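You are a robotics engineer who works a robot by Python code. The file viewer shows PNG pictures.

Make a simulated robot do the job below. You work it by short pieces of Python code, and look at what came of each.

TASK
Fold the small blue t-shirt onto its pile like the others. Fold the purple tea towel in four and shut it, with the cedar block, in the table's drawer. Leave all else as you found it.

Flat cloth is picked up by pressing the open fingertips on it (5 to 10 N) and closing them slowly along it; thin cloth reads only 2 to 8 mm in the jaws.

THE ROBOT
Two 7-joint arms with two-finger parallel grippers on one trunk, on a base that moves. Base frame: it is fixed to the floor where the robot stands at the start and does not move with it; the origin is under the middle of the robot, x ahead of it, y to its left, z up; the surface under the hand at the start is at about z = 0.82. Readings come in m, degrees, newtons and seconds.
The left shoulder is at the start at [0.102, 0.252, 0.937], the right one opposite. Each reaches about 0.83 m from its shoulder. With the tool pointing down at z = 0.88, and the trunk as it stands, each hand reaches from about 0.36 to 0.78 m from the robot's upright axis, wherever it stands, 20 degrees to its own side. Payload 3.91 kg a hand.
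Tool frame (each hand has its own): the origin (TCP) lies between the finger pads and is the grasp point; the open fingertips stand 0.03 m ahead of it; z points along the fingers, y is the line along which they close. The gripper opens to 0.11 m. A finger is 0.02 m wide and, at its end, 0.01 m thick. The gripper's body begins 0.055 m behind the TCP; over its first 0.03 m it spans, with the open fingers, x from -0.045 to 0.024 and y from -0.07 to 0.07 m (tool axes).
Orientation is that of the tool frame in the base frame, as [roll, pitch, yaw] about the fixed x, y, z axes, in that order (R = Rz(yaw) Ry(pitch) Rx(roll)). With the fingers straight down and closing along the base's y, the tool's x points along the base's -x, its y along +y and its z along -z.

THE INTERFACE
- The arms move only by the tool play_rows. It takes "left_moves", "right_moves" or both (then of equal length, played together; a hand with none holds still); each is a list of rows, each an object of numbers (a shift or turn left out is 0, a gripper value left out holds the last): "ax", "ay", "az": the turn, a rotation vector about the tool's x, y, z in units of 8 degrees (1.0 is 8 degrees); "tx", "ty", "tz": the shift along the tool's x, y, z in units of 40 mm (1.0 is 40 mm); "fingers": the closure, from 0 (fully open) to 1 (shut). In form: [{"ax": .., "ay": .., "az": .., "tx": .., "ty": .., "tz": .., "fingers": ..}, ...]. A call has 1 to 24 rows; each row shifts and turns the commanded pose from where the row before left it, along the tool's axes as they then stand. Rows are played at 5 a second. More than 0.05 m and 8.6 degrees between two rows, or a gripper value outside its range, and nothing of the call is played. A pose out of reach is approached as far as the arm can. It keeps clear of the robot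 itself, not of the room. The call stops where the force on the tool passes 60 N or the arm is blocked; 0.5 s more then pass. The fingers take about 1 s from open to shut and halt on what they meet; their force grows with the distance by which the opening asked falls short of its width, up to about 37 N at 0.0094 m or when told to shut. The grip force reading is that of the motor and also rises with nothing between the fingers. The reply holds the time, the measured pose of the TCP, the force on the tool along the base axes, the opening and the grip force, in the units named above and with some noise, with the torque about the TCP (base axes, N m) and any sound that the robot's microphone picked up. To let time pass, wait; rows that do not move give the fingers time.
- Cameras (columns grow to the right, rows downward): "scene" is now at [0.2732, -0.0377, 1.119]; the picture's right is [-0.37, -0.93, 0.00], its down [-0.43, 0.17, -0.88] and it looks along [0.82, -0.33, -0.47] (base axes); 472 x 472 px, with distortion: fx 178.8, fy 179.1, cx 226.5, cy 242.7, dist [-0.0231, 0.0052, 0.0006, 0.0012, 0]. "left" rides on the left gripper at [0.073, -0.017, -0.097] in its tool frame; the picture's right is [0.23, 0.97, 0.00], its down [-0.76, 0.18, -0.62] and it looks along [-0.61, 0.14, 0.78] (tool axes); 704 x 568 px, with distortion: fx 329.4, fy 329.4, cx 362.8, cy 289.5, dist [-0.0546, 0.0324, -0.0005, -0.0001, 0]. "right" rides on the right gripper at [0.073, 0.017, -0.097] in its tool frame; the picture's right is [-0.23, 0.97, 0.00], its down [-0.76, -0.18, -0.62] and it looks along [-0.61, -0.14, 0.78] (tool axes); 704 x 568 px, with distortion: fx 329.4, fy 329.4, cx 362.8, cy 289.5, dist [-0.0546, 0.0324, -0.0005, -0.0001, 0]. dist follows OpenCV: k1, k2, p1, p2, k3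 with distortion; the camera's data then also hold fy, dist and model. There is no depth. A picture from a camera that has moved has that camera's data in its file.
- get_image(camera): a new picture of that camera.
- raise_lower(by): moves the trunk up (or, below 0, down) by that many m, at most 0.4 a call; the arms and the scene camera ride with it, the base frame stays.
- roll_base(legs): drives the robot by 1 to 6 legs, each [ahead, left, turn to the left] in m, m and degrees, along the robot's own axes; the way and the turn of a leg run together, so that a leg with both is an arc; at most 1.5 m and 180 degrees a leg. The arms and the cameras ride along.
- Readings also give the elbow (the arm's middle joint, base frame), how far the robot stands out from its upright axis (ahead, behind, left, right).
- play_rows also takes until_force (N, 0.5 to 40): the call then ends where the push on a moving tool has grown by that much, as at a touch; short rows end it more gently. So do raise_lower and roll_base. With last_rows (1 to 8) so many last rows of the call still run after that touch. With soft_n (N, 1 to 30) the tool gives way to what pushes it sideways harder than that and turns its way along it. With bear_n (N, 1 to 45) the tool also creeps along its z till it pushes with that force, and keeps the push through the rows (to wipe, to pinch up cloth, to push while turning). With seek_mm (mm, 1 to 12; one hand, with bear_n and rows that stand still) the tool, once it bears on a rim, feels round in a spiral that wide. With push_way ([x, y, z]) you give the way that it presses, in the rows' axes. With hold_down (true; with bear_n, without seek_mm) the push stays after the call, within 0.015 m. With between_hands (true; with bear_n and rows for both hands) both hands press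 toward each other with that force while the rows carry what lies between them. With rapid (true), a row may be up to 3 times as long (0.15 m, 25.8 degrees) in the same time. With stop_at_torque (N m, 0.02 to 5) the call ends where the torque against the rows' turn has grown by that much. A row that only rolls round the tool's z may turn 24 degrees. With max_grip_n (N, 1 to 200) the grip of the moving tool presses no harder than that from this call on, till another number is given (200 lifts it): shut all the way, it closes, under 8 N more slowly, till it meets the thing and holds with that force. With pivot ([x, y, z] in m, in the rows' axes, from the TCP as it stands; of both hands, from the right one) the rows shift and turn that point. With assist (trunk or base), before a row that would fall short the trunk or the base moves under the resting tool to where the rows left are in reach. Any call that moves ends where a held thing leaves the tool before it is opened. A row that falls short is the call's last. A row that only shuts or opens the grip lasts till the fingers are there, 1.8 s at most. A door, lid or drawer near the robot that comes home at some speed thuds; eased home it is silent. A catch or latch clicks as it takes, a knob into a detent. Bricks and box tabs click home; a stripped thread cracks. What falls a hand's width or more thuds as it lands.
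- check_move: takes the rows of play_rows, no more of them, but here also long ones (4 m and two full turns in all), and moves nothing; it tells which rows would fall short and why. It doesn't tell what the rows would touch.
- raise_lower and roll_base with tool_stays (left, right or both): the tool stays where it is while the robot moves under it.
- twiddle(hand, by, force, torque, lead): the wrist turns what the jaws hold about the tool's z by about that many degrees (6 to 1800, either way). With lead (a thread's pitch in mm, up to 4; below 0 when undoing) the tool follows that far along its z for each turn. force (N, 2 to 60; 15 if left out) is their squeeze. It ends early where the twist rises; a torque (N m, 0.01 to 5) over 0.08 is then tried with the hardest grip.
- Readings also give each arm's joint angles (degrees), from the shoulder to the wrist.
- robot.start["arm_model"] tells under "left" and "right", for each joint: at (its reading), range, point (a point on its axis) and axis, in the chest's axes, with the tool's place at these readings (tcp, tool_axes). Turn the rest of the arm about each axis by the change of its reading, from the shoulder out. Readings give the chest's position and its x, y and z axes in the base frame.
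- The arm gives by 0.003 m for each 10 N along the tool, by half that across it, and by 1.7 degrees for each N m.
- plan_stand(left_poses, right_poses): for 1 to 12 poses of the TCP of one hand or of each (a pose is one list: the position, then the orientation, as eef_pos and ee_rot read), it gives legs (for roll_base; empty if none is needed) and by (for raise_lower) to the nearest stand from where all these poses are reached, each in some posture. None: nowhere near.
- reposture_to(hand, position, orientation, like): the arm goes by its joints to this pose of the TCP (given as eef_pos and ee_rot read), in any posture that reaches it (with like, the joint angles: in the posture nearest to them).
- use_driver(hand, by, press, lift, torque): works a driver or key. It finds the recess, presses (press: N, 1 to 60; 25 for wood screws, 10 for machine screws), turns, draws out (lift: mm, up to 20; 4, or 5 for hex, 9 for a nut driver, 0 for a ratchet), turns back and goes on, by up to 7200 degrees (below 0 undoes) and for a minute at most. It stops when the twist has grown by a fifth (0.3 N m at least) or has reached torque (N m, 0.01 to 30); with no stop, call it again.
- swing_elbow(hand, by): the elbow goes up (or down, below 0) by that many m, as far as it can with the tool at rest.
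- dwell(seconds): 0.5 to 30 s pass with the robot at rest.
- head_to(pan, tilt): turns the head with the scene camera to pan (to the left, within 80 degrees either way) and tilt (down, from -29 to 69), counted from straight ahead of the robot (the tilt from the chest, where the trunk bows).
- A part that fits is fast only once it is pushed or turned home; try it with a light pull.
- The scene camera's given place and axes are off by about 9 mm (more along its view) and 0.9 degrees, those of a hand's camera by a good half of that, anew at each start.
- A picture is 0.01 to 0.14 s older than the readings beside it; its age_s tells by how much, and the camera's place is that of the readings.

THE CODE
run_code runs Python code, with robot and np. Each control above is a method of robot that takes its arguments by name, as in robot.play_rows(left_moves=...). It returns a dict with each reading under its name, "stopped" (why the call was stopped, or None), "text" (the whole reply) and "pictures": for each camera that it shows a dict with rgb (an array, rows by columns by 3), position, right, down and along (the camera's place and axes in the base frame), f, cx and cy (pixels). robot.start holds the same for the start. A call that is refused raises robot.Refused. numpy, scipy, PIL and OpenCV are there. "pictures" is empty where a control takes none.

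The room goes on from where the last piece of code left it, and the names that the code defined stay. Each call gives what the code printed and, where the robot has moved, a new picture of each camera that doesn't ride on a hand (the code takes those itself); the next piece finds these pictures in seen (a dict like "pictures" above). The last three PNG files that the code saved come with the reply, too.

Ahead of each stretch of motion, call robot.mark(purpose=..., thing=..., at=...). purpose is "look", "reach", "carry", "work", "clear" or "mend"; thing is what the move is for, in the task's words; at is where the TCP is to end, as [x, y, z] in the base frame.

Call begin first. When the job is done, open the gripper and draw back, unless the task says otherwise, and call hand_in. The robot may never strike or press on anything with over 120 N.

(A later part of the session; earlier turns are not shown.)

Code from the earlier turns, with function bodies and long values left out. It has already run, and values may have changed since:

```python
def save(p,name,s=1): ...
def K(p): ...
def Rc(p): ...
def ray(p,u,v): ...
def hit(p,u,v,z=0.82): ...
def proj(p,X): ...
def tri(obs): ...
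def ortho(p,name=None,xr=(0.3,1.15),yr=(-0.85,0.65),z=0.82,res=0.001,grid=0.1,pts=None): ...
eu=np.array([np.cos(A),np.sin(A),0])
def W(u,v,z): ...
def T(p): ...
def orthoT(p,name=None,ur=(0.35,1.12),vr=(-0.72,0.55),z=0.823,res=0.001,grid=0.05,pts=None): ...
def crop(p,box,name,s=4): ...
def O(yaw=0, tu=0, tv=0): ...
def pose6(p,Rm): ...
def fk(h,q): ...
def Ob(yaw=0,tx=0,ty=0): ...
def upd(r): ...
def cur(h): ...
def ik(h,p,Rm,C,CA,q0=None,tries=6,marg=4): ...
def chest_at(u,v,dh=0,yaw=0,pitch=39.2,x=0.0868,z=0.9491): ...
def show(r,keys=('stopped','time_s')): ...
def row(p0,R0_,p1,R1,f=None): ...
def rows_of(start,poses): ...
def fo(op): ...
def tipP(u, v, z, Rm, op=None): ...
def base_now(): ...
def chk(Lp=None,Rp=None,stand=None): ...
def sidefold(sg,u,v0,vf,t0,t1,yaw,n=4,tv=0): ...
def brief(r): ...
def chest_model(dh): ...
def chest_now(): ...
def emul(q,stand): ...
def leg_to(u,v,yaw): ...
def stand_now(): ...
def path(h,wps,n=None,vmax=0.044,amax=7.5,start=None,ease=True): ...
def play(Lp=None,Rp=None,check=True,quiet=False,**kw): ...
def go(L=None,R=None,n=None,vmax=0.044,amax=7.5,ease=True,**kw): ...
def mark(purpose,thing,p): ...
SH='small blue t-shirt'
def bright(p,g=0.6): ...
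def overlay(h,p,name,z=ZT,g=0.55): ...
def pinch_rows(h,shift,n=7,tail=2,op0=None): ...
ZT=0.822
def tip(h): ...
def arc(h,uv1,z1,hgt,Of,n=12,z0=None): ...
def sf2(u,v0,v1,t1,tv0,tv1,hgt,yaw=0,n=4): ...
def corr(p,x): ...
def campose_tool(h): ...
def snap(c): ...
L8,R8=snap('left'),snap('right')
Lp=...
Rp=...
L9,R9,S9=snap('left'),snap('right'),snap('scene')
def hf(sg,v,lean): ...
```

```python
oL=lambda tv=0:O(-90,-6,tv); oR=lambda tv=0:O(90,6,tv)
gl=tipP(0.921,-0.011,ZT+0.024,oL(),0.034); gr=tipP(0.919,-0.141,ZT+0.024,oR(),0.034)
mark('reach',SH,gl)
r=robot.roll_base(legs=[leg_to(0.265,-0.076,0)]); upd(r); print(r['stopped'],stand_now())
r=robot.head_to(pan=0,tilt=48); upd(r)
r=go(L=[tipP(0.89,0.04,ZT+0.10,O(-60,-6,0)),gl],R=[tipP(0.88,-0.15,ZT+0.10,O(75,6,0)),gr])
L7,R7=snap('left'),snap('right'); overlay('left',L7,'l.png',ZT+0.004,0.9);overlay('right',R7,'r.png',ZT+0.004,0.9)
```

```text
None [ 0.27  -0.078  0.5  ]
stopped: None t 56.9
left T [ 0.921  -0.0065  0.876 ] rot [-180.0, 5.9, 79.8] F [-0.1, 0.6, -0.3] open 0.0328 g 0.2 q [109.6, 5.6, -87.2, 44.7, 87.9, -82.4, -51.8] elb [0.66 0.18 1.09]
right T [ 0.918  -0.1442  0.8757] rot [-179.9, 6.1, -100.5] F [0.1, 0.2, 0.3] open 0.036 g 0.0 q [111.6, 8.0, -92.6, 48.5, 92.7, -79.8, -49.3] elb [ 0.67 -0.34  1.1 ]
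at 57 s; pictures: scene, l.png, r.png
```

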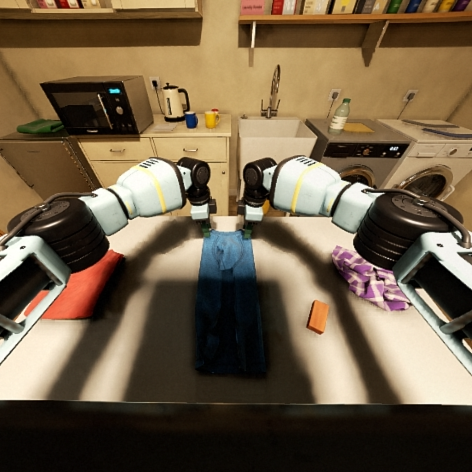

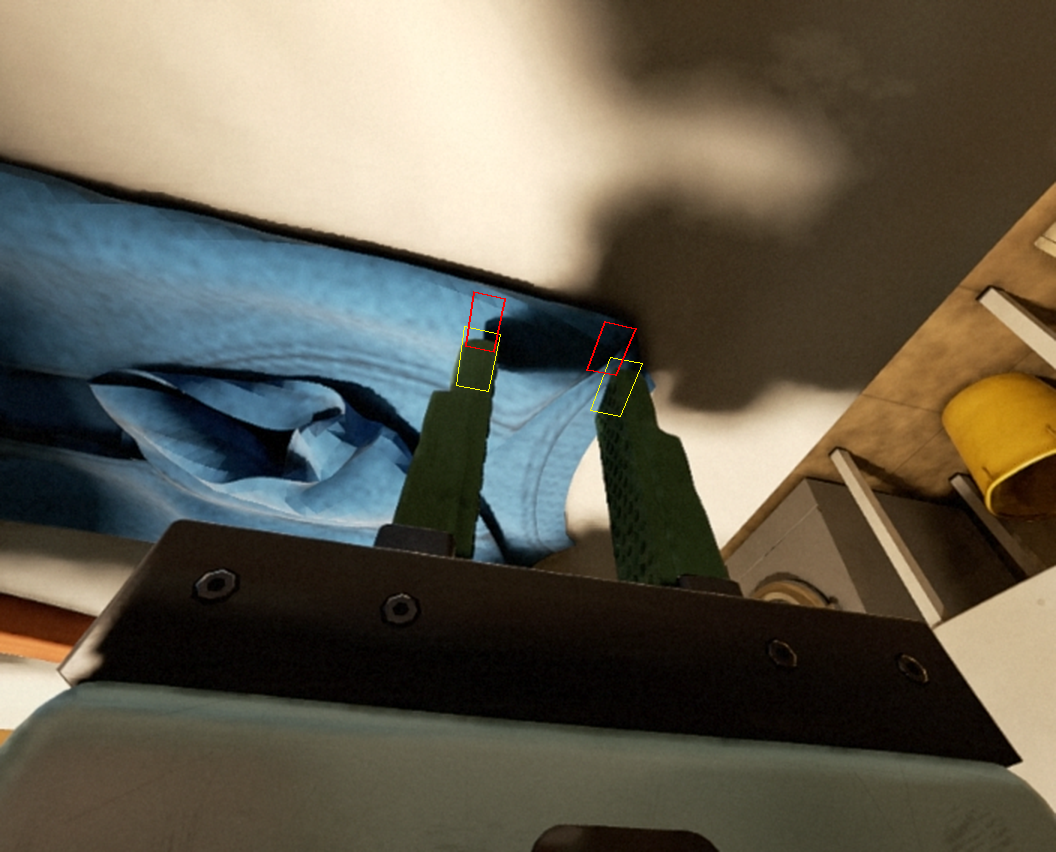

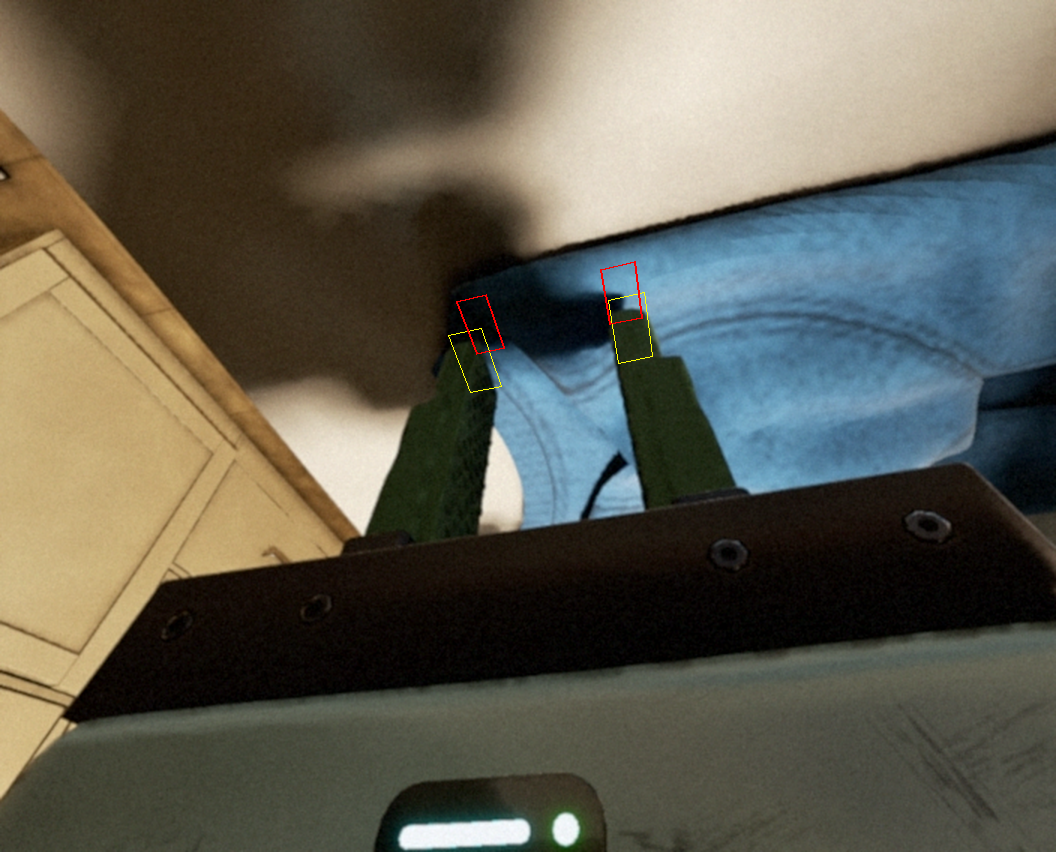

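```python
gl=tipP(0.919,-0.011,ZT+0.008,oL()); gr=tipP(0.917,-0.142,ZT+0.008,oR())
go(L=[gl],R=[gr],n=2,quiet=True)
mark('work',SH,tipP(0.562,-0.011,ZT+0.02,oL(-42)))
r=robot.play_rows(left_moves=[{}]*4+pinch_rows('left',-eu*0.011,6),right_moves=[{}]*4+pinch_rows('right',-eu*0.012,6),bear_n=8); show(r)
L8,R8=snap('left'),snap('right'); save(bright(L8),'l.png'); save(bright(R8),'r.png'); print(tip('left'),tip('right'))
```

```text
stopped: None t 60.7
left T [ 0.9079 -0.0099  0.8536] rot [179.5, 6.2, 79.1] F [2.1, 0.2, 8.5] open 0.0076 g 4.4 q [107.1, 7.8, -87.3, 50.1, 85.9, -80.2, -49.1] elb [0.66 0.19 1.08]
right T [ 0.9066 -0.1435  0.8531] rot [179.9, 6.1, -100.1] F [2.2, 0.5, 7.0] open 0.0072 g 4.7 q [109.3, 9.5, -92.6, 52.1, 90.8, -78.1, -47.4] elb [ 0.67 -0.35  1.08]
left_mean force [1.97, -0.06, 7.8]
right_mean force [2.18, 0.28, 8.2]
[ 0.90813053 -0.01311136  0.82377661] [ 0.90652936 -0.14031151  0.82326991]
at 61 s; pictures: scene, l.png, r.png
```

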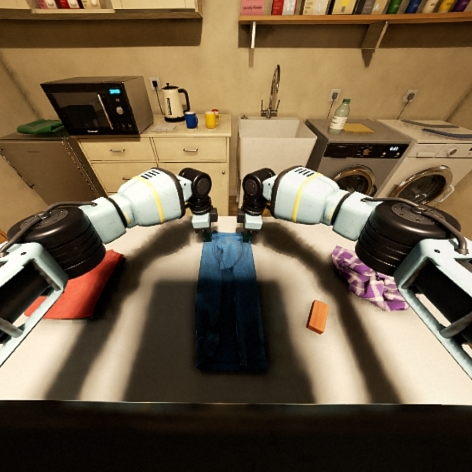

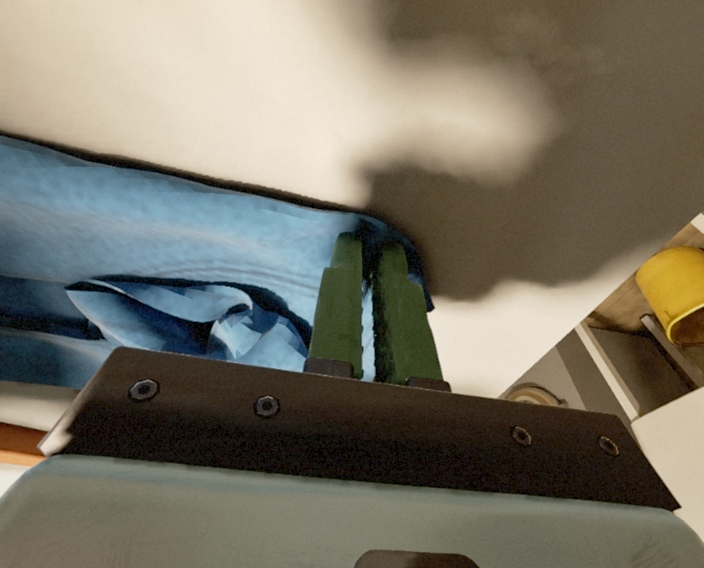

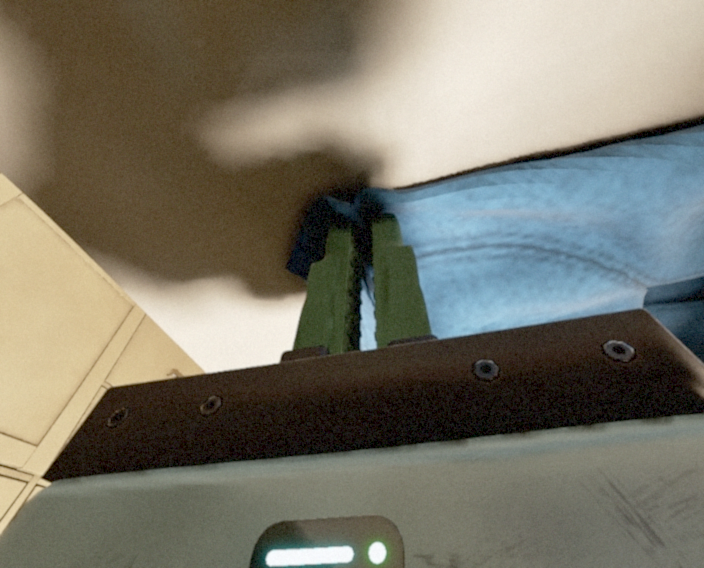

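```python
vl,vr=-0.012,-0.141
Lw=[tipP(0.905,vl,ZT+0.012,oL(-2),0),tipP(0.885,vl,ZT+0.05,oL(-14),0),tipP(0.835,vl,ZT+0.08,oL(-30),0)]
Rw=[tipP(0.904,vr,ZT+0.012,oR(-2),0),tipP(0.885,vr,ZT+0.05,oR(-14),0),tipP(0.835,vr,ZT+0.08,oR(-30),0)]
n=8
Lp=[(a,b,1.0) for a,b,c in path('left',Lw,n)]; Rp=[(a,b,1.0) for a,b,c in path('right',Rw,n)]
r=play(Lp,Rp)
S9=snap('scene'); L8,R8=snap('left'),snap('right'); save(bright(L8),'l.png'); save(bright(R8),'r.png'); crop(bright(S9),(150,180,310,400),'s.png',4)
```

```text
stopped: None t 65.8
left T [ 0.8198 -0.0087  0.9237] rot [150.3, 5.3, 76.8] F [-0.1, 0.2, -0.4] open 0.0032 g 34.9 q [113.0, 27.8, -92.5, 107.0, 56.7, -75.7, -8.2] elb [0.64 0.31 1.11]
right T [ 0.8192 -0.1438  0.9234] rot [-150.0, 5.1, -97.5] F [0.0, -0.8, -0.7] open 0.0032 g 34.9 q [117.9, 28.3, -98.5, 108.1, 58.3, -72.4, -4.3] elb [ 0.65 -0.46  1.13]
at 66 s; pictures: scene, l.png, r.png, s.png
```

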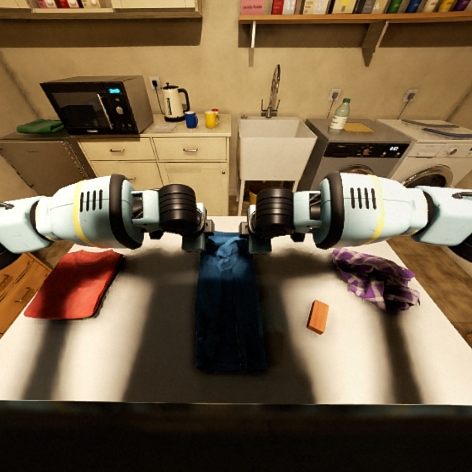

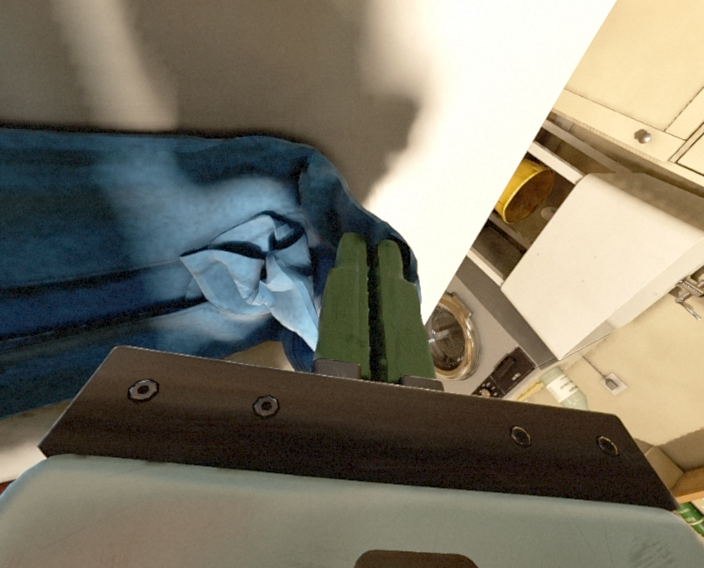

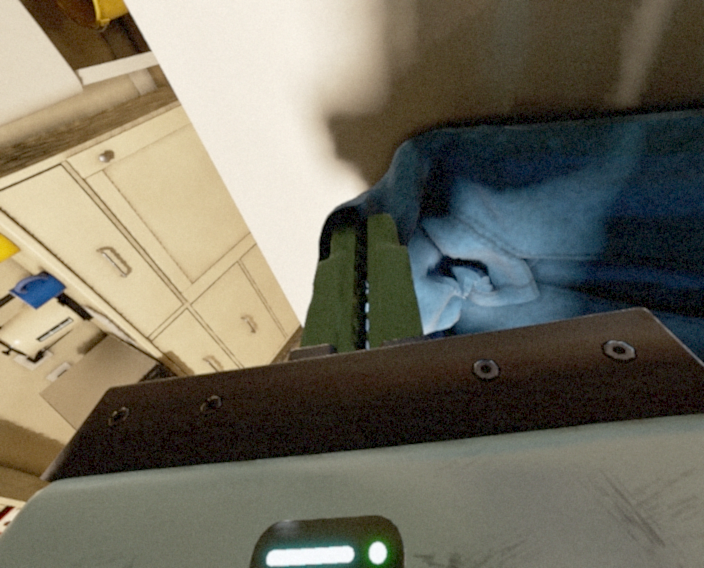

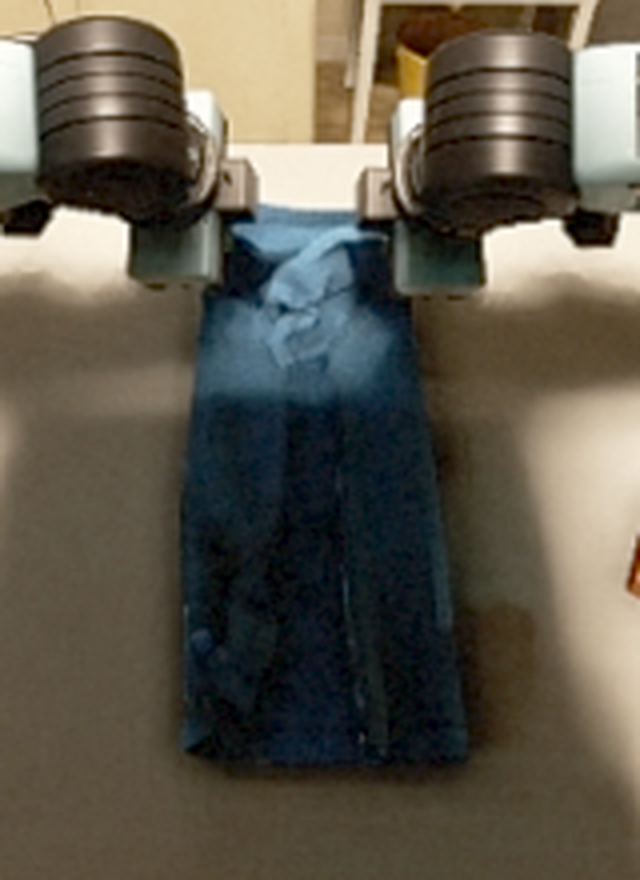

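```python
r=robot.roll_base(legs=[leg_to(0.09,-0.078,0.5)]); show(r); print(stand_now(),tip('left'),tip('right'))
Lw=[tipP(0.61,vl,ZT+0.065,oL(-37)),tipP(0.578,vl,ZT+0.04,oL(-42))]
Rw=[tipP(0.61,vr,ZT+0.06,oR(-37)),tipP(0.578,vr,ZT+0.034,oR(-42))]
r=go(Lw,Rw,n=6)
S9=snap('scene'); L8,R8=snap('left'),snap('right'); save(bright(L8),'l.png',1.3); save(bright(R8),'r.png',1.3)
```

```text
stopped: None t 67.9
left T [ 0.6421 -0.0095  0.9243] rot [150.3, 5.3, 76.8] F [0.1, 0.0, -0.4] open 0.0032 g 34.8 q [113.0, 27.8, -92.5, 106.9, 56.7, -75.8, -8.2] elb [0.46 0.31 1.11]
right T [ 0.6408 -0.1448  0.9232] rot [-150.0, 5.2, -97.5] F [0.3, -0.7, -0.4] open 0.0032 g 35.7 q [117.9, 28.3, -98.5, 108.1, 58.4, -72.5, -4.4] elb [ 0.47 -0.46  1.13]
[ 0.093 -0.08   0.4  ] [ 0.65678274 -0.01258249  0.89835246] [ 0.65562918 -0.1416976   0.89732616]
stopped: None t 69.5
left T [ 0.5572 -0.0092  0.8841] rot [138.0, 4.5, 75.5] F [0.4, 0.3, 0.2] open 0.0032 g 34.7 q [106.0, 29.7, -100.1, 127.0, 30.3, -84.9, 10.7] elb [0.45 0.32 1.07]
right T [ 0.5574 -0.1436  0.8784] rot [-138.0, 4.2, -96.7] F [0.3, -0.5, -0.9] open 0.0032 g 35.2 q [111.4, 28.4, -106.7, 126.9, 31.5, -83.0, 16.9] elb [ 0.46 -0.46  1.09]
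at 70 s; pictures: scene, l.png, r.png
```

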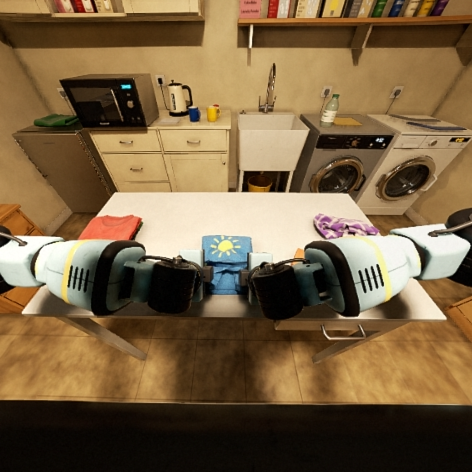

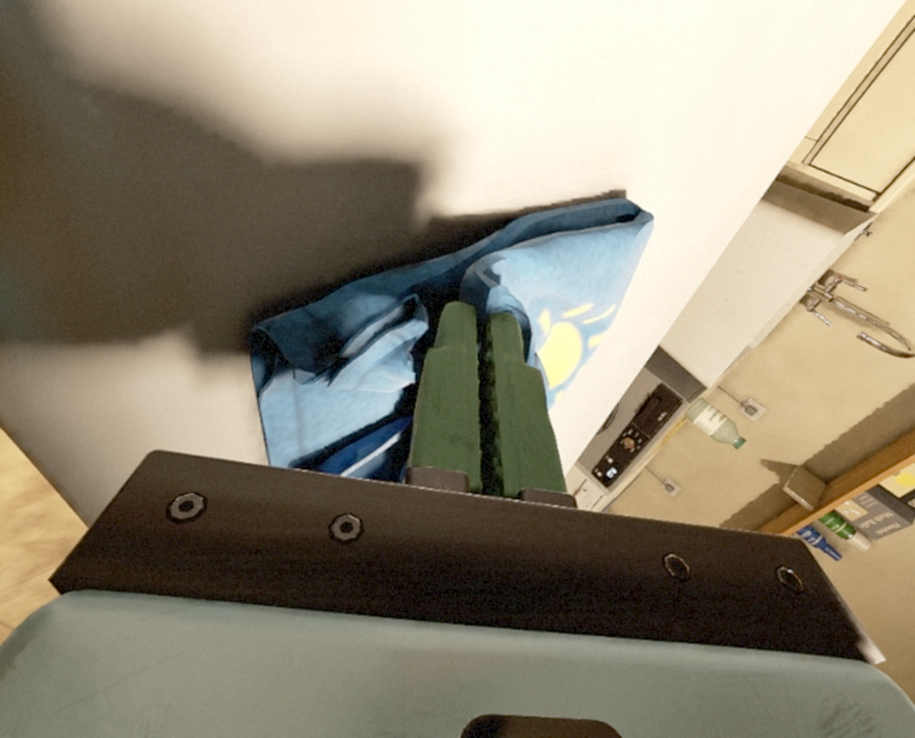

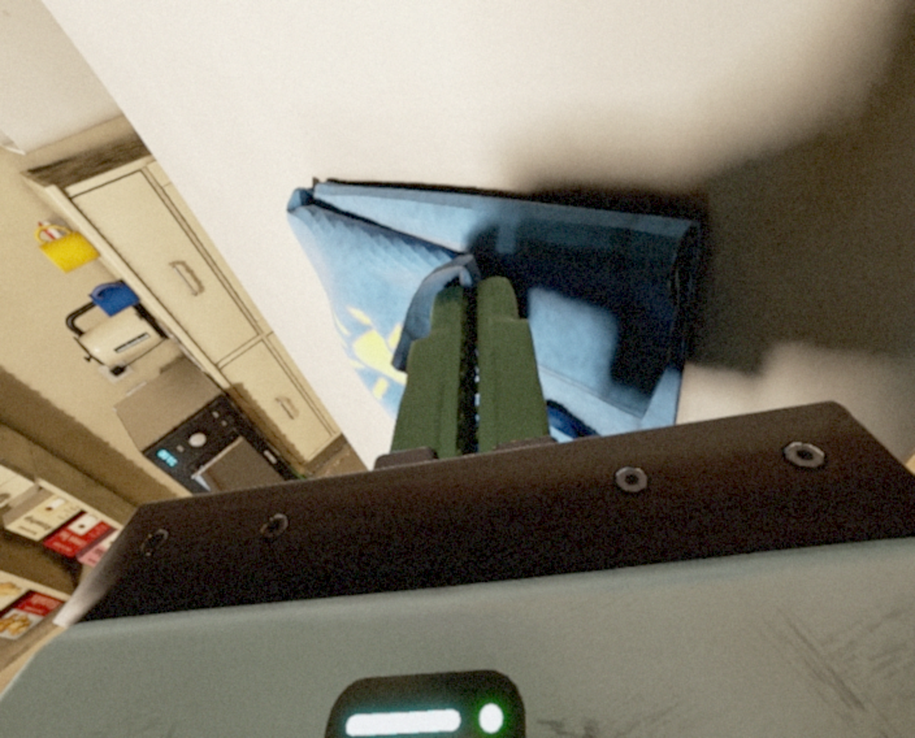

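```python
print('R hem',T(hit(R8,700/1.3,220/1.3,ZT+0.003)),'R fold',T(hit(R8,300/1.3,192/1.3,ZT+0.012)))
print('L hem',T(hit(L8,251/1.3,330/1.3,ZT+0.003)),'L fold',T(hit(L8,640/1.3,205/1.3,ZT+0.012)))
orthoT(bright(S9),'s.png',ur=(0.45,0.85),vr=(-0.3,0.15),z=ZT+0.01,res=0.0006)
```

```text
R hem [ 0.52008367 -0.1608808   0.825     ] R fold [ 0.71844486 -0.15772479  0.834     ]
L hem [ 0.51575031 -0.02116969  0.825     ] L fold [0.72227867 0.00217364 0.834     ]
at 70 s; pictures: s.png
```

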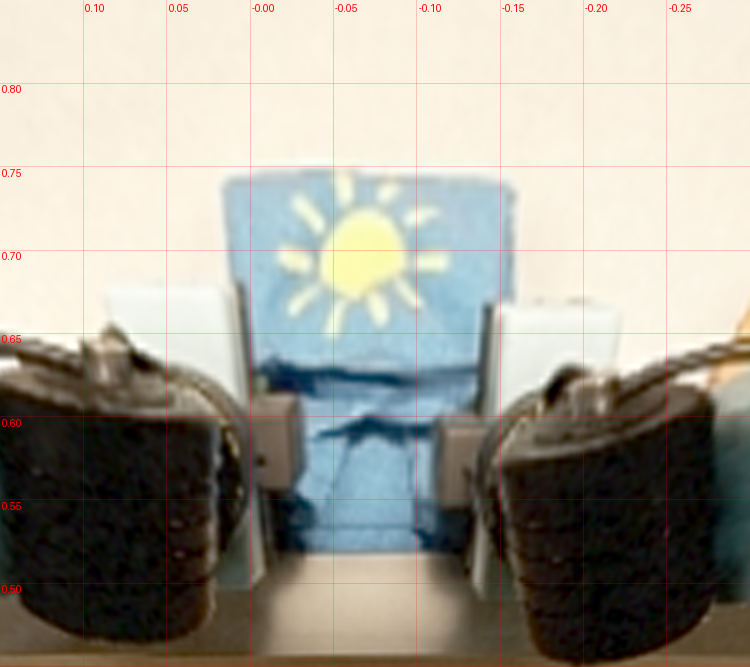

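```python
Lp=[tipP(0.568,vl+0.002,ZT+0.032,oL(-41)),tipP(0.562,vl+0.004,ZT+0.026,oL(-39))]
Rp=[tipP(0.568,vr-0.001,ZT+0.024,oR(-41)),tipP(0.562,vr-0.002,ZT+0.018,oR(-39))]
play(Lp,Rp,quiet=True)
mark('clear',SH,tipP(0.53,0.04,ZT+0.14,oL(0)))
def rel(o,v,z,sg):
    return [tipP(0.562,v,z+0.002,o(-39),0.014),tipP(0.562,v,z+0.006,o(-39),0.026),tipP(0.558,v,z+0.012,o(-39),0.036),tipP(0.545,v,z+0.026,o(-37),0.04),tipP(0.53,v+sg*0.004,z+0.05,o(-30),0.04),tipP(0.525,v+sg*0.02,z+0.08,o(-22),0.04),tipP(0.525,v+sg*0.045,z+0.11,o(-14),0.04),tipP(0.53,v+sg*0.07,z+0.13,o(-7),0.04),tipP(0.535,v+sg*0.08,z+0.135,o(-3),0.04)]
r=play(rel(oL,vl+0.004,ZT+0.026,1),rel(oR,vr-0.002,ZT+0.018,-1))
S9=snap('scene'); L8,R8=snap('left'),snap('right'); save(L8,'l.png',1.3); save(R8,'r.png',1.3)
orthoT(S9,'s.png',ur=(0.45,0.85),vr=(-0.3,0.15),z=ZT+0.01,res=0.0006)
```

```text
stopped: None t 73.2
left T [0.533  0.0743 1.0118] rot [177.1, 6.1, 79.4] F [-0.3, 0.0, -0.1] open 0.0403 g 0.2 q [117.6, 42.2, -78.4, 117.2, 94.7, -93.8, -15.1] elb [0.42 0.38 1.14]
right T [ 0.5331 -0.226   1.0047] rot [-176.9, 6.0, -100.0] F [0.2, 0.5, -0.2] open 0.0396 g 0.0 q [123.2, 43.5, -86.3, 118.3, 96.3, -88.2, -14.4] elb [ 0.42 -0.54  1.16]
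at 73 s; pictures: scene, l.png, r.png, s.png
```

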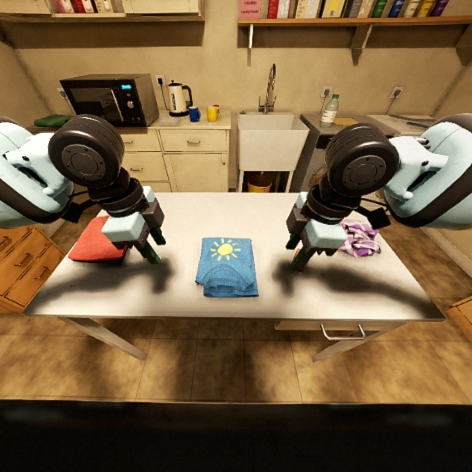

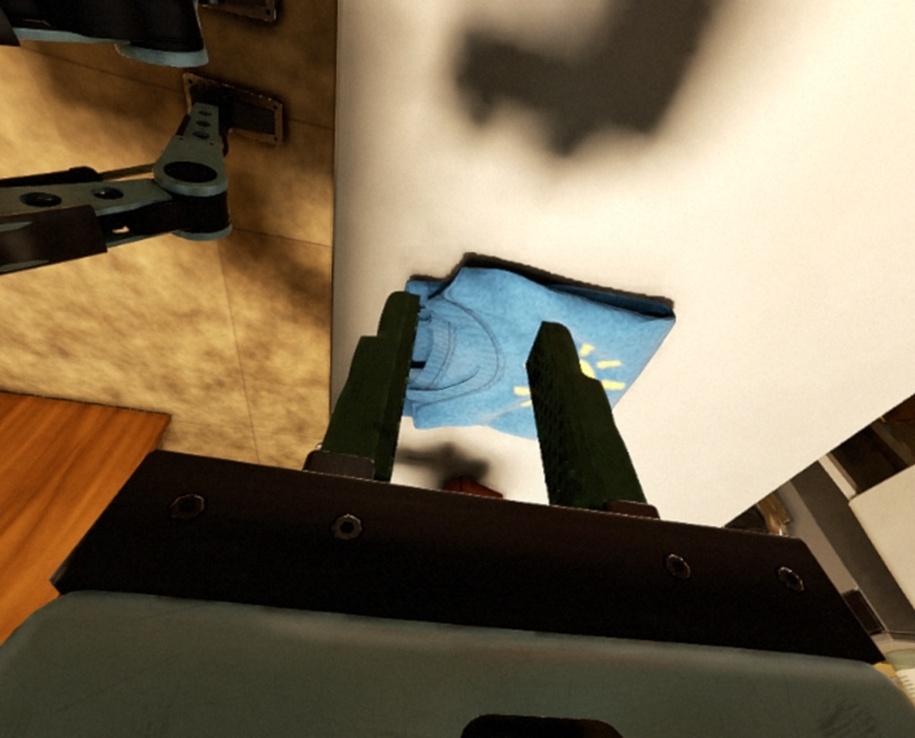

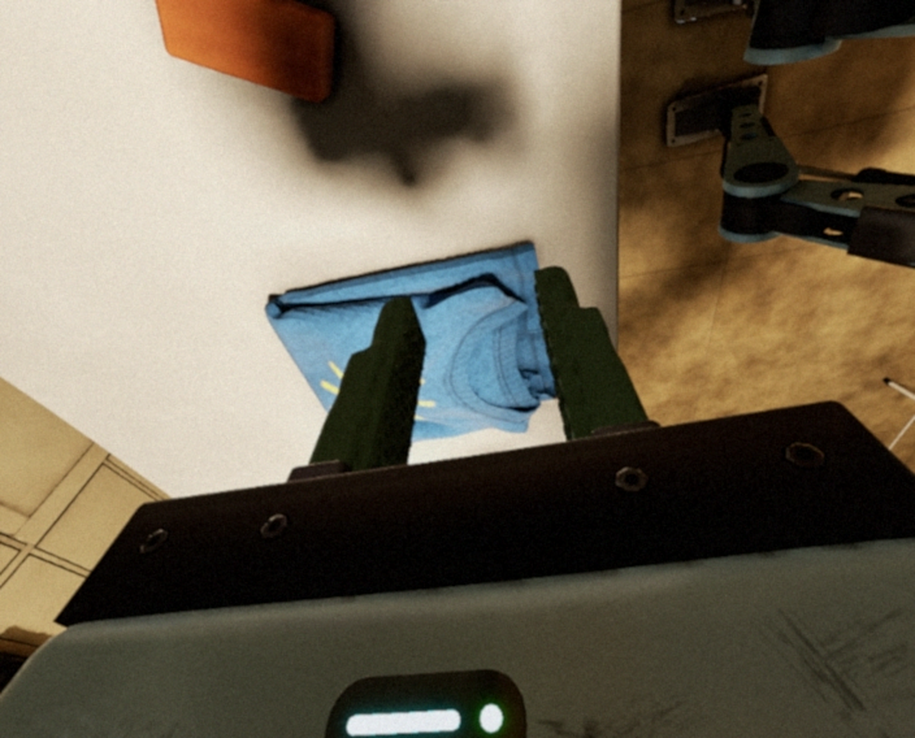

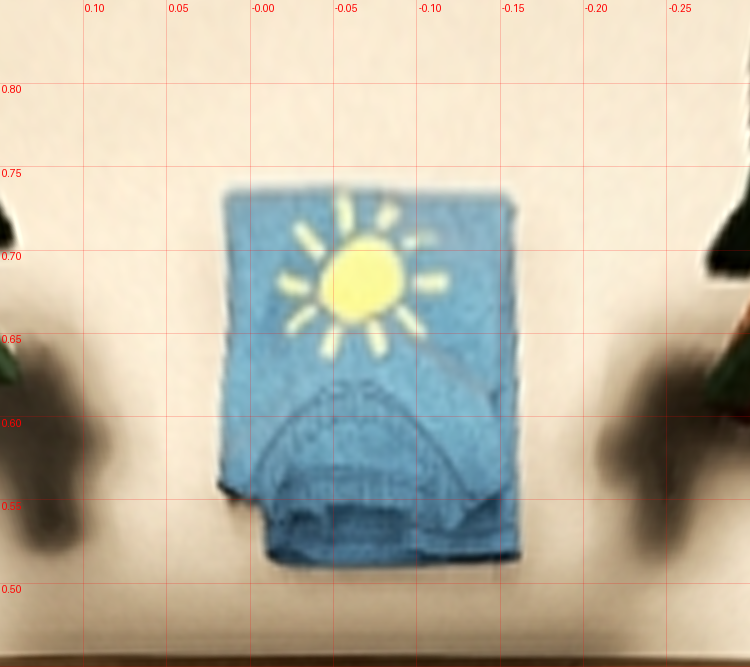

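```python
crop(L8,(290,175,540,350),'l.png',5); crop(R8,(190,170,450,350),'r.png',5); crop(S9,(180,225,275,310),'s.png',9)
print('left shoulder',[ (np.round(T(x[0]),3),x[1]) for x in [tri([(L8,463/1.3,267/1.3),(R8,527/1.3,431/1.3)])]])
print('fold L',np.round(T(hit(L8,676/1.3,318/1.3,ZT+0.015)),3),'fold R',np.round(T(hit(R8,267/1.3,310/1.3,ZT+0.015)),3))
```

```text
left shoulder [(array([0.545, 0.014, 0.849]), [0.0005, 0.0005])]
fold L [ 0.72  -0.     0.837] fold R [ 0.719 -0.154  0.837]
at 73 s; pictures: l.png, r.png, s.png
```

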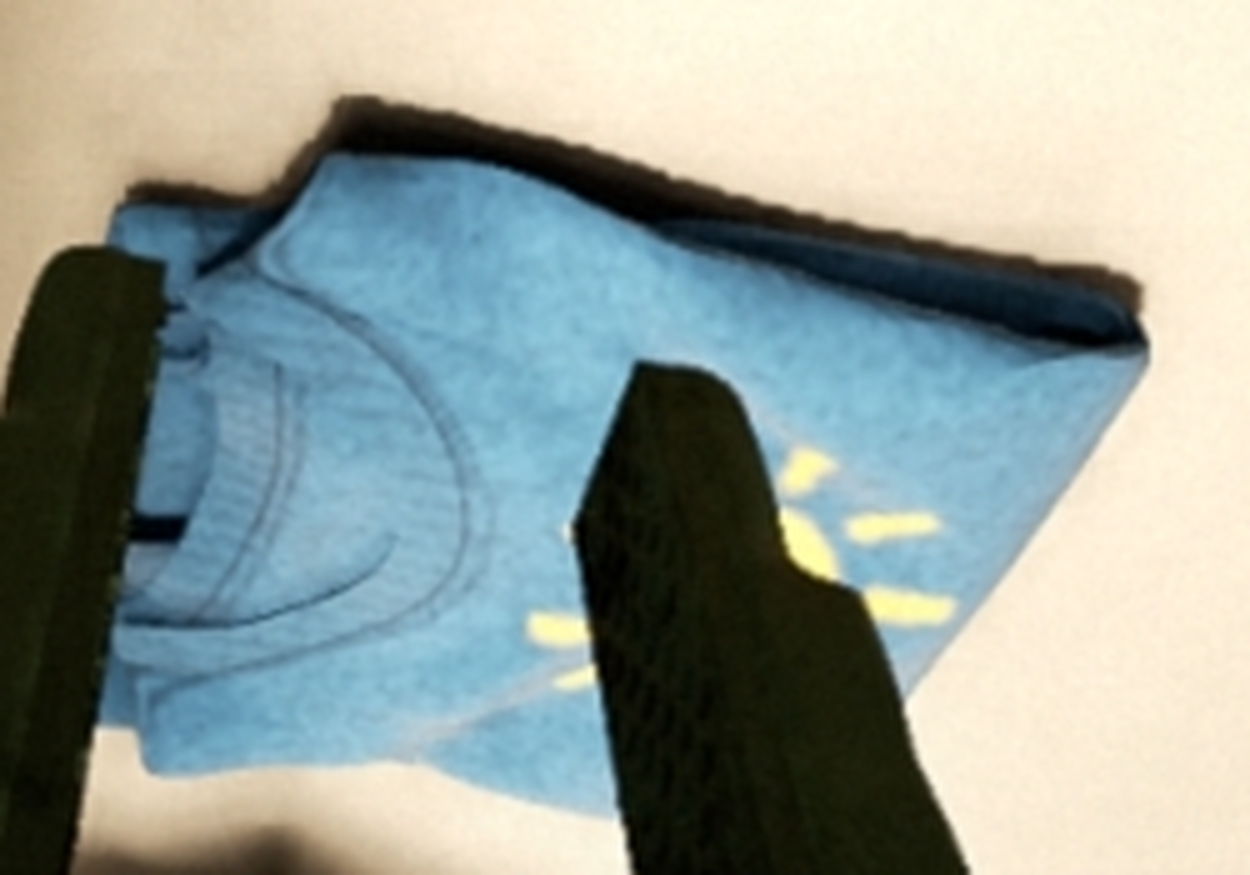

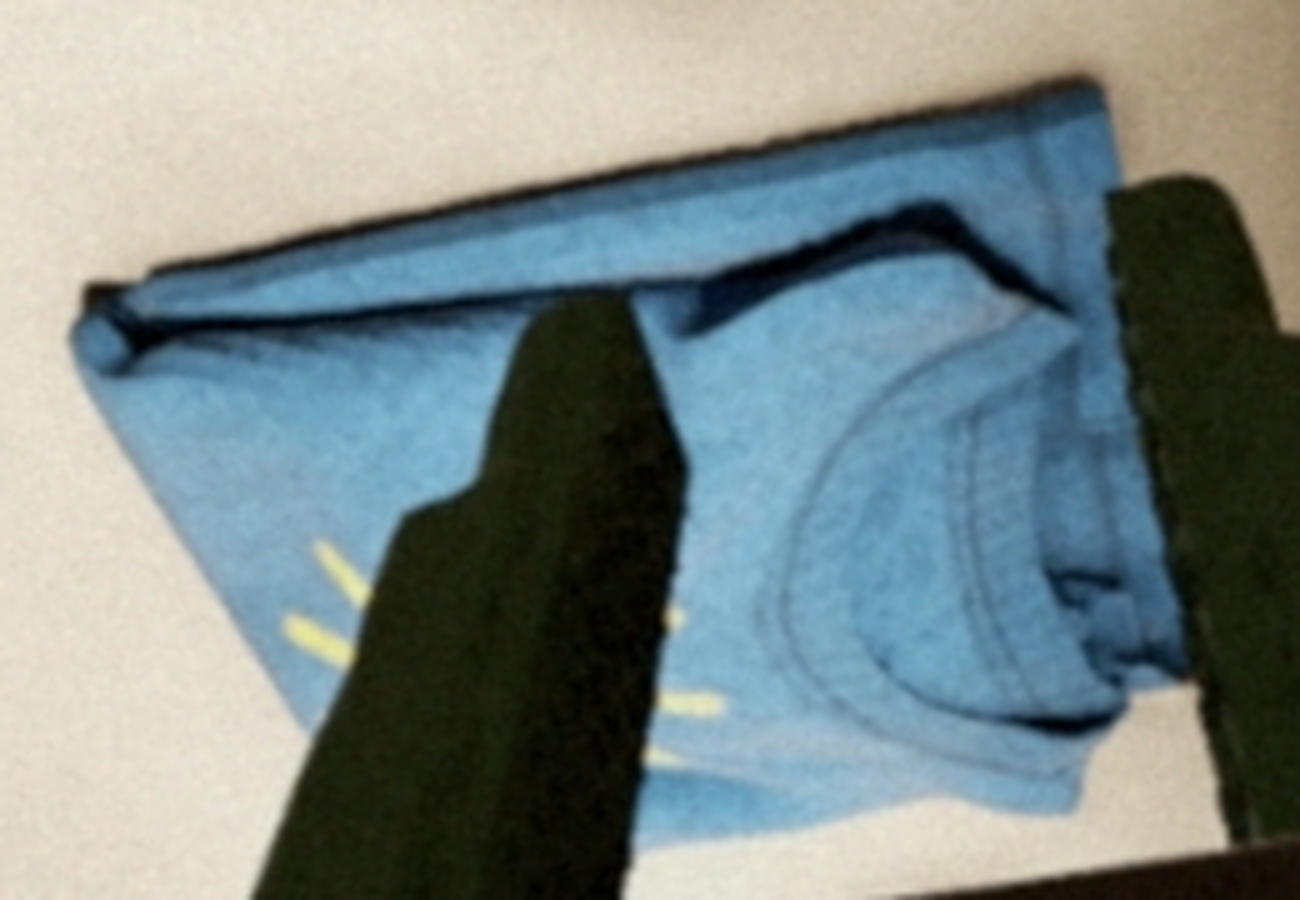

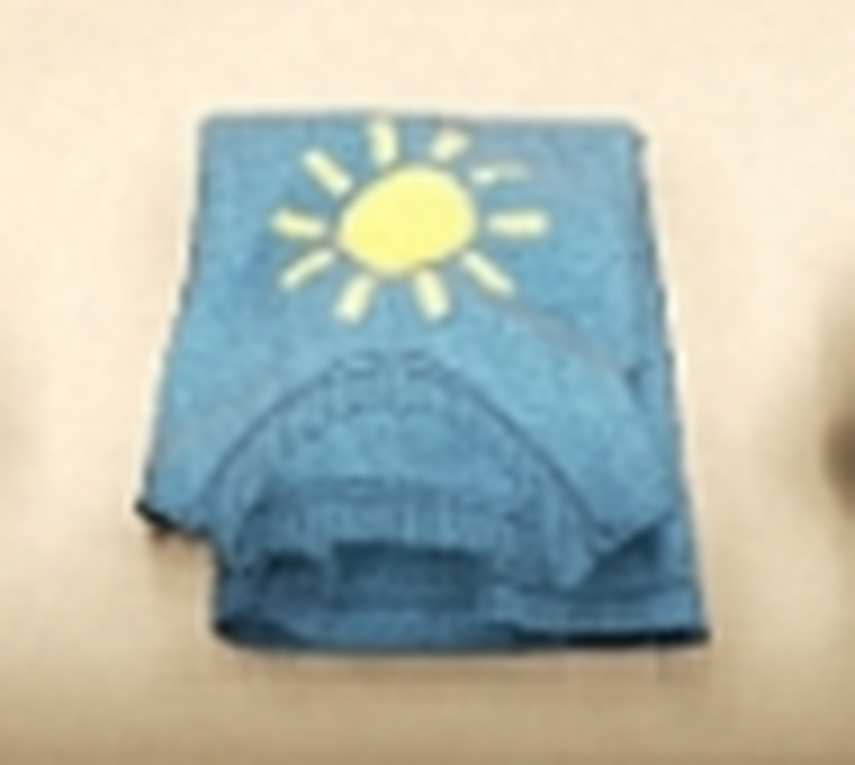

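```python
cu,cv_=0.625,-0.073
g=tipP(cu,cv_,ZT+0.022,O(0),0.095)
mark('reach',SH,g)
r=go(L=[tipP(0.60,-0.04,ZT+0.085,O(-20),0.09),g])
mark('work',SH,tipP(cu,cv_,ZT+0.008,O(-180)))
r=robot.play_rows(left_moves=[{}]*6,bear_n=4); show(r); print(tip('left'))
L8=snap('left'); save(L8,'l.png')
r=robot.play_rows(left_moves=[dict(az=0.6),dict(az=1),dict(az=1),dict(az=1),dict(az=0.65)],bear_n=4); show(r); print(tip('left'))
S9=snap('scene'); L9,R8=snap('left'),snap('right'); save(L9,'s.png'); save(R8,'r.png')
```

```text
stopped: None t 76.4
left T [ 0.6257 -0.0724  0.8739] rot [-179.9, -0.1, 169.6] F [-0.4, 0.2, 0.0] open 0.0943 g 0.1 q [109.6, 9.2, -91.0, 77.3, 83.3, -86.2, 67.8] elb [0.48 0.2  1.09]
right T [ 0.5331 -0.226   1.0048] rot [-176.9, 6.0, -100.0] F [-0.1, -0.1, -0.2] open 0.0396 g 0.0 q [123.5, 43.5, -86.2, 118.3, 96.4, -88.4, -14.4] elb [ 0.42 -0.54  1.16]
stopped: None t 77.9
left T [ 0.6258 -0.0722  0.864 ] rot [-179.9, -0.1, 169.5] F [-0.5, 0.0, 0.6] open 0.0943 g 0.1 q [108.7, 9.1, -91.4, 76.8, 82.6, -85.4, 67.5] elb [0.48 0.2  1.08]
right T [ 0.5332 -0.2261  1.0047] rot [-176.9, 6.0, -100.1] F [-0.3, 0.3, -0.3] open 0.0396 g 0.1 q [123.5, 43.5, -86.2, 118.3, 96.4, -88.4, -14.4] elb [ 0.42 -0.54  1.16]
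left_mean force [-0.34, 0.18, 0.1]
right_mean force [-0.09, 0.24, -0.33]
[ 0.62576488 -0.07226663  0.83400009]
stopped: None t 79.4
left T [ 0.6258 -0.0723  0.859 ] rot [-180.0, 0.0, 135.7] F [-0.2, 0.0, 3.3] open 0.0943 g 0.0 q [108.3, 8.9, -91.6, 76.6, 82.1, -85.1, 33.7] elb [0.48 0.2  1.08]
right T [ 0.533  -0.226   1.0047] rot [-176.9, 6.0, -100.1] F [-0.3, 0.3, -0.5] open 0.0396 g 0.0 q [123.5, 43.5, -86.2, 118.3, 96.4, -88.4, -14.4] elb [ 0.42 -0.54  1.16]
[ 0.62583539 -0.07231272  0.829     ]
at 80 s; pictures: scene, l.png, s.png, r.png
```

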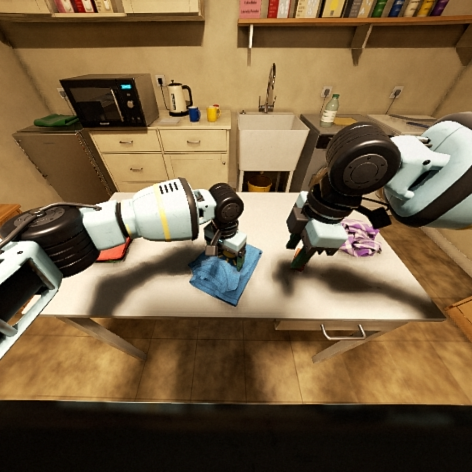

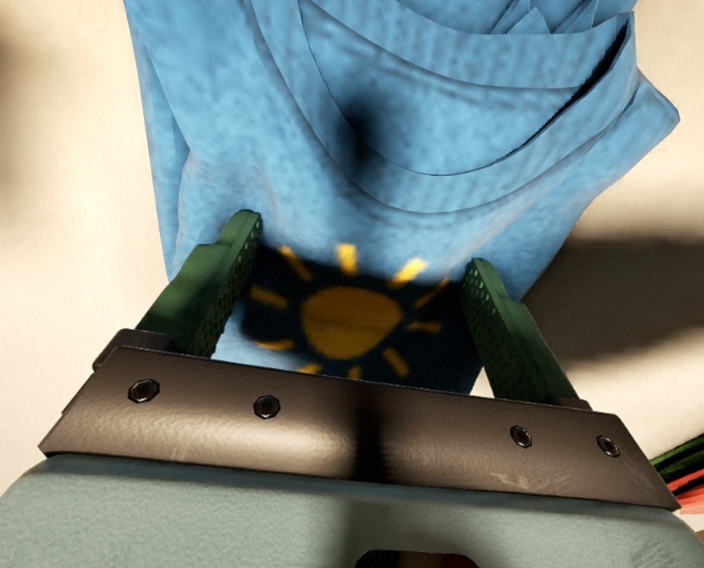

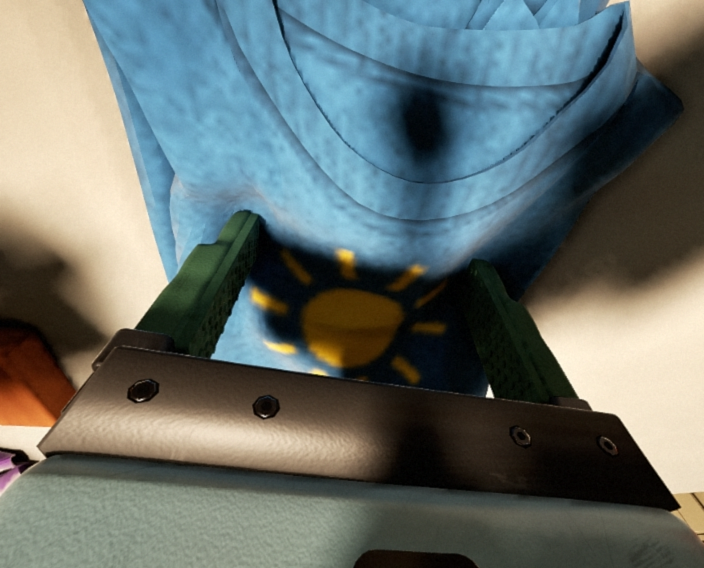

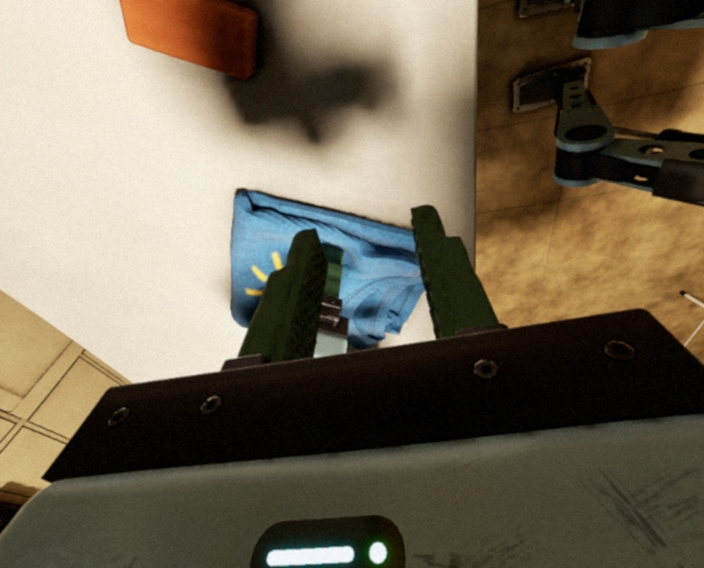

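```python
w=np.array([0.6]+[1]*11+[0.7,0.35]); w=w/w.sum()*(148/8)
r=robot.play_rows(left_moves=[dict(az=float(a)) for a in w],bear_n=3.5); show(r); print(tip('left'))
S9=snap('scene'); L9,R8=snap('left'),snap('right'); save(L9,'l.png'); save(R8,'r.png')
orthoT(S9,'s.png',ur=(0.45,0.85),vr=(-0.3,0.15),z=ZT+0.01,res=0.0006)
```

```text
stopped: None t 84.3
left T [ 0.6254 -0.0734  0.8589] rot [-179.8, -0.2, -12.4] F [0.2, 0.5, 3.0] open 0.0943 g 0.1 q [108.5, 8.7, -92.0, 76.6, 82.1, -84.9, -114.2] elb [0.48 0.2  1.08]
right T [ 0.5331 -0.226   1.0048] rot [-176.9, 6.0, -100.1] F [-0.3, 0.4, -0.4] open 0.0396 g 0.0 q [123.5, 43.5, -86.2, 118.3, 96.4, -88.4, -14.4] elb [ 0.42 -0.54  1.16]
[ 0.62553407 -0.0733036   0.82890037]
at 85 s; pictures: scene, l.png, r.png, s.png
```

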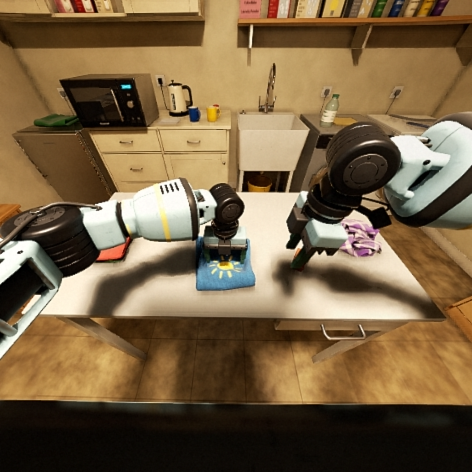

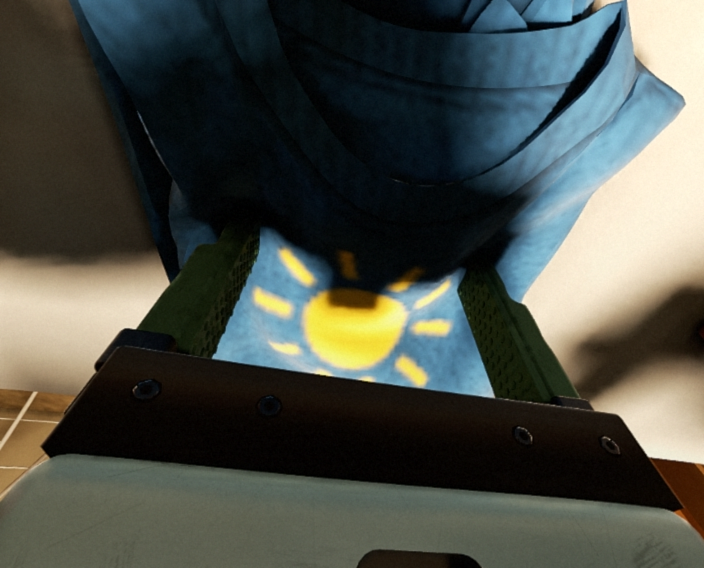

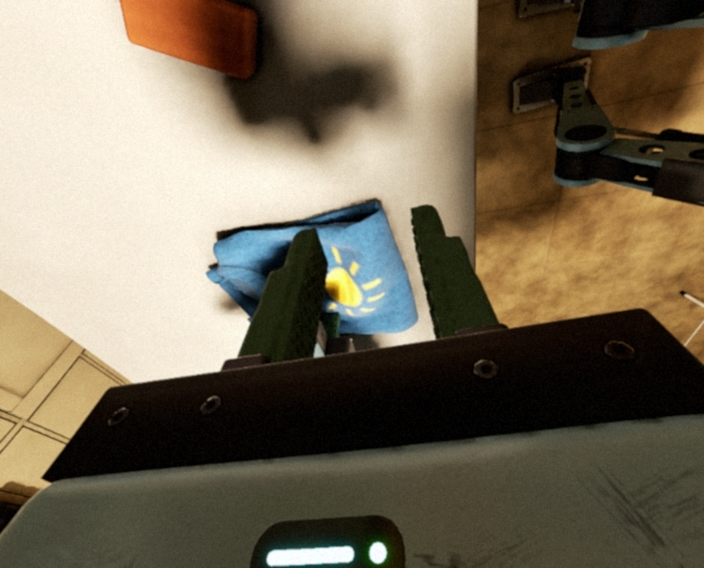

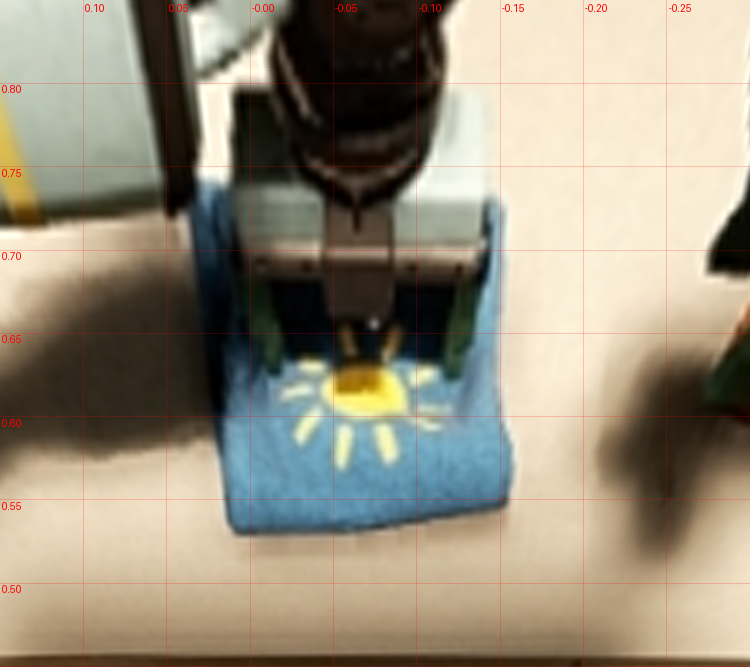

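```python
r=robot.play_rows(left_moves=[dict(az=0.4),dict(az=0.35)],bear_n=3.5); upd(r)
mark('reach',SH,tipP(0.69,-0.01,ZT+0.01,oL()))
r=go(L=[tipP(0.626,-0.073,ZT+0.055,O(-186),0.095),tipP(0.66,-0.01,ZT+0.10,O(-140,-3),0.085),tipP(0.685,0.035,ZT+0.10,oL(),0.08)],
     R=[tipP(0.58,-0.215,ZT+0.145,oR(-2),0.05),tipP(0.685,-0.185,ZT+0.10,oR(),0.08)])
S9=snap('scene'); L9,R8=snap('left'),snap('right'); save(L9,'l.png',1.3); save(R8,'r.png',1.3)
orthoT(S9,'s.png',ur=(0.45,0.9),vr=(-0.25,0.52),z=ZT+0.018,res=0.0006)
```

```text
stopped: None t 88.9
left T [0.6843 0.0377 0.9513] rot [179.9, 5.8, 79.7] F [-0.1, 0.0, -0.3] open 0.0796 g 0.1 q [113.9, 22.7, -83.2, 75.1, 89.2, -90.0, -38.3] elb [0.47 0.28 1.12]
right T [ 0.6847 -0.1884  0.9514] rot [-180.0, 5.9, -100.4] F [-0.1, 0.3, -0.4] open 0.0788 g 0.1 q [117.9, 23.7, -89.9, 75.9, 94.2, -85.9, -37.4] elb [ 0.47 -0.43  1.14]
at 89 s; pictures: scene, l.png, r.png, s.png
```

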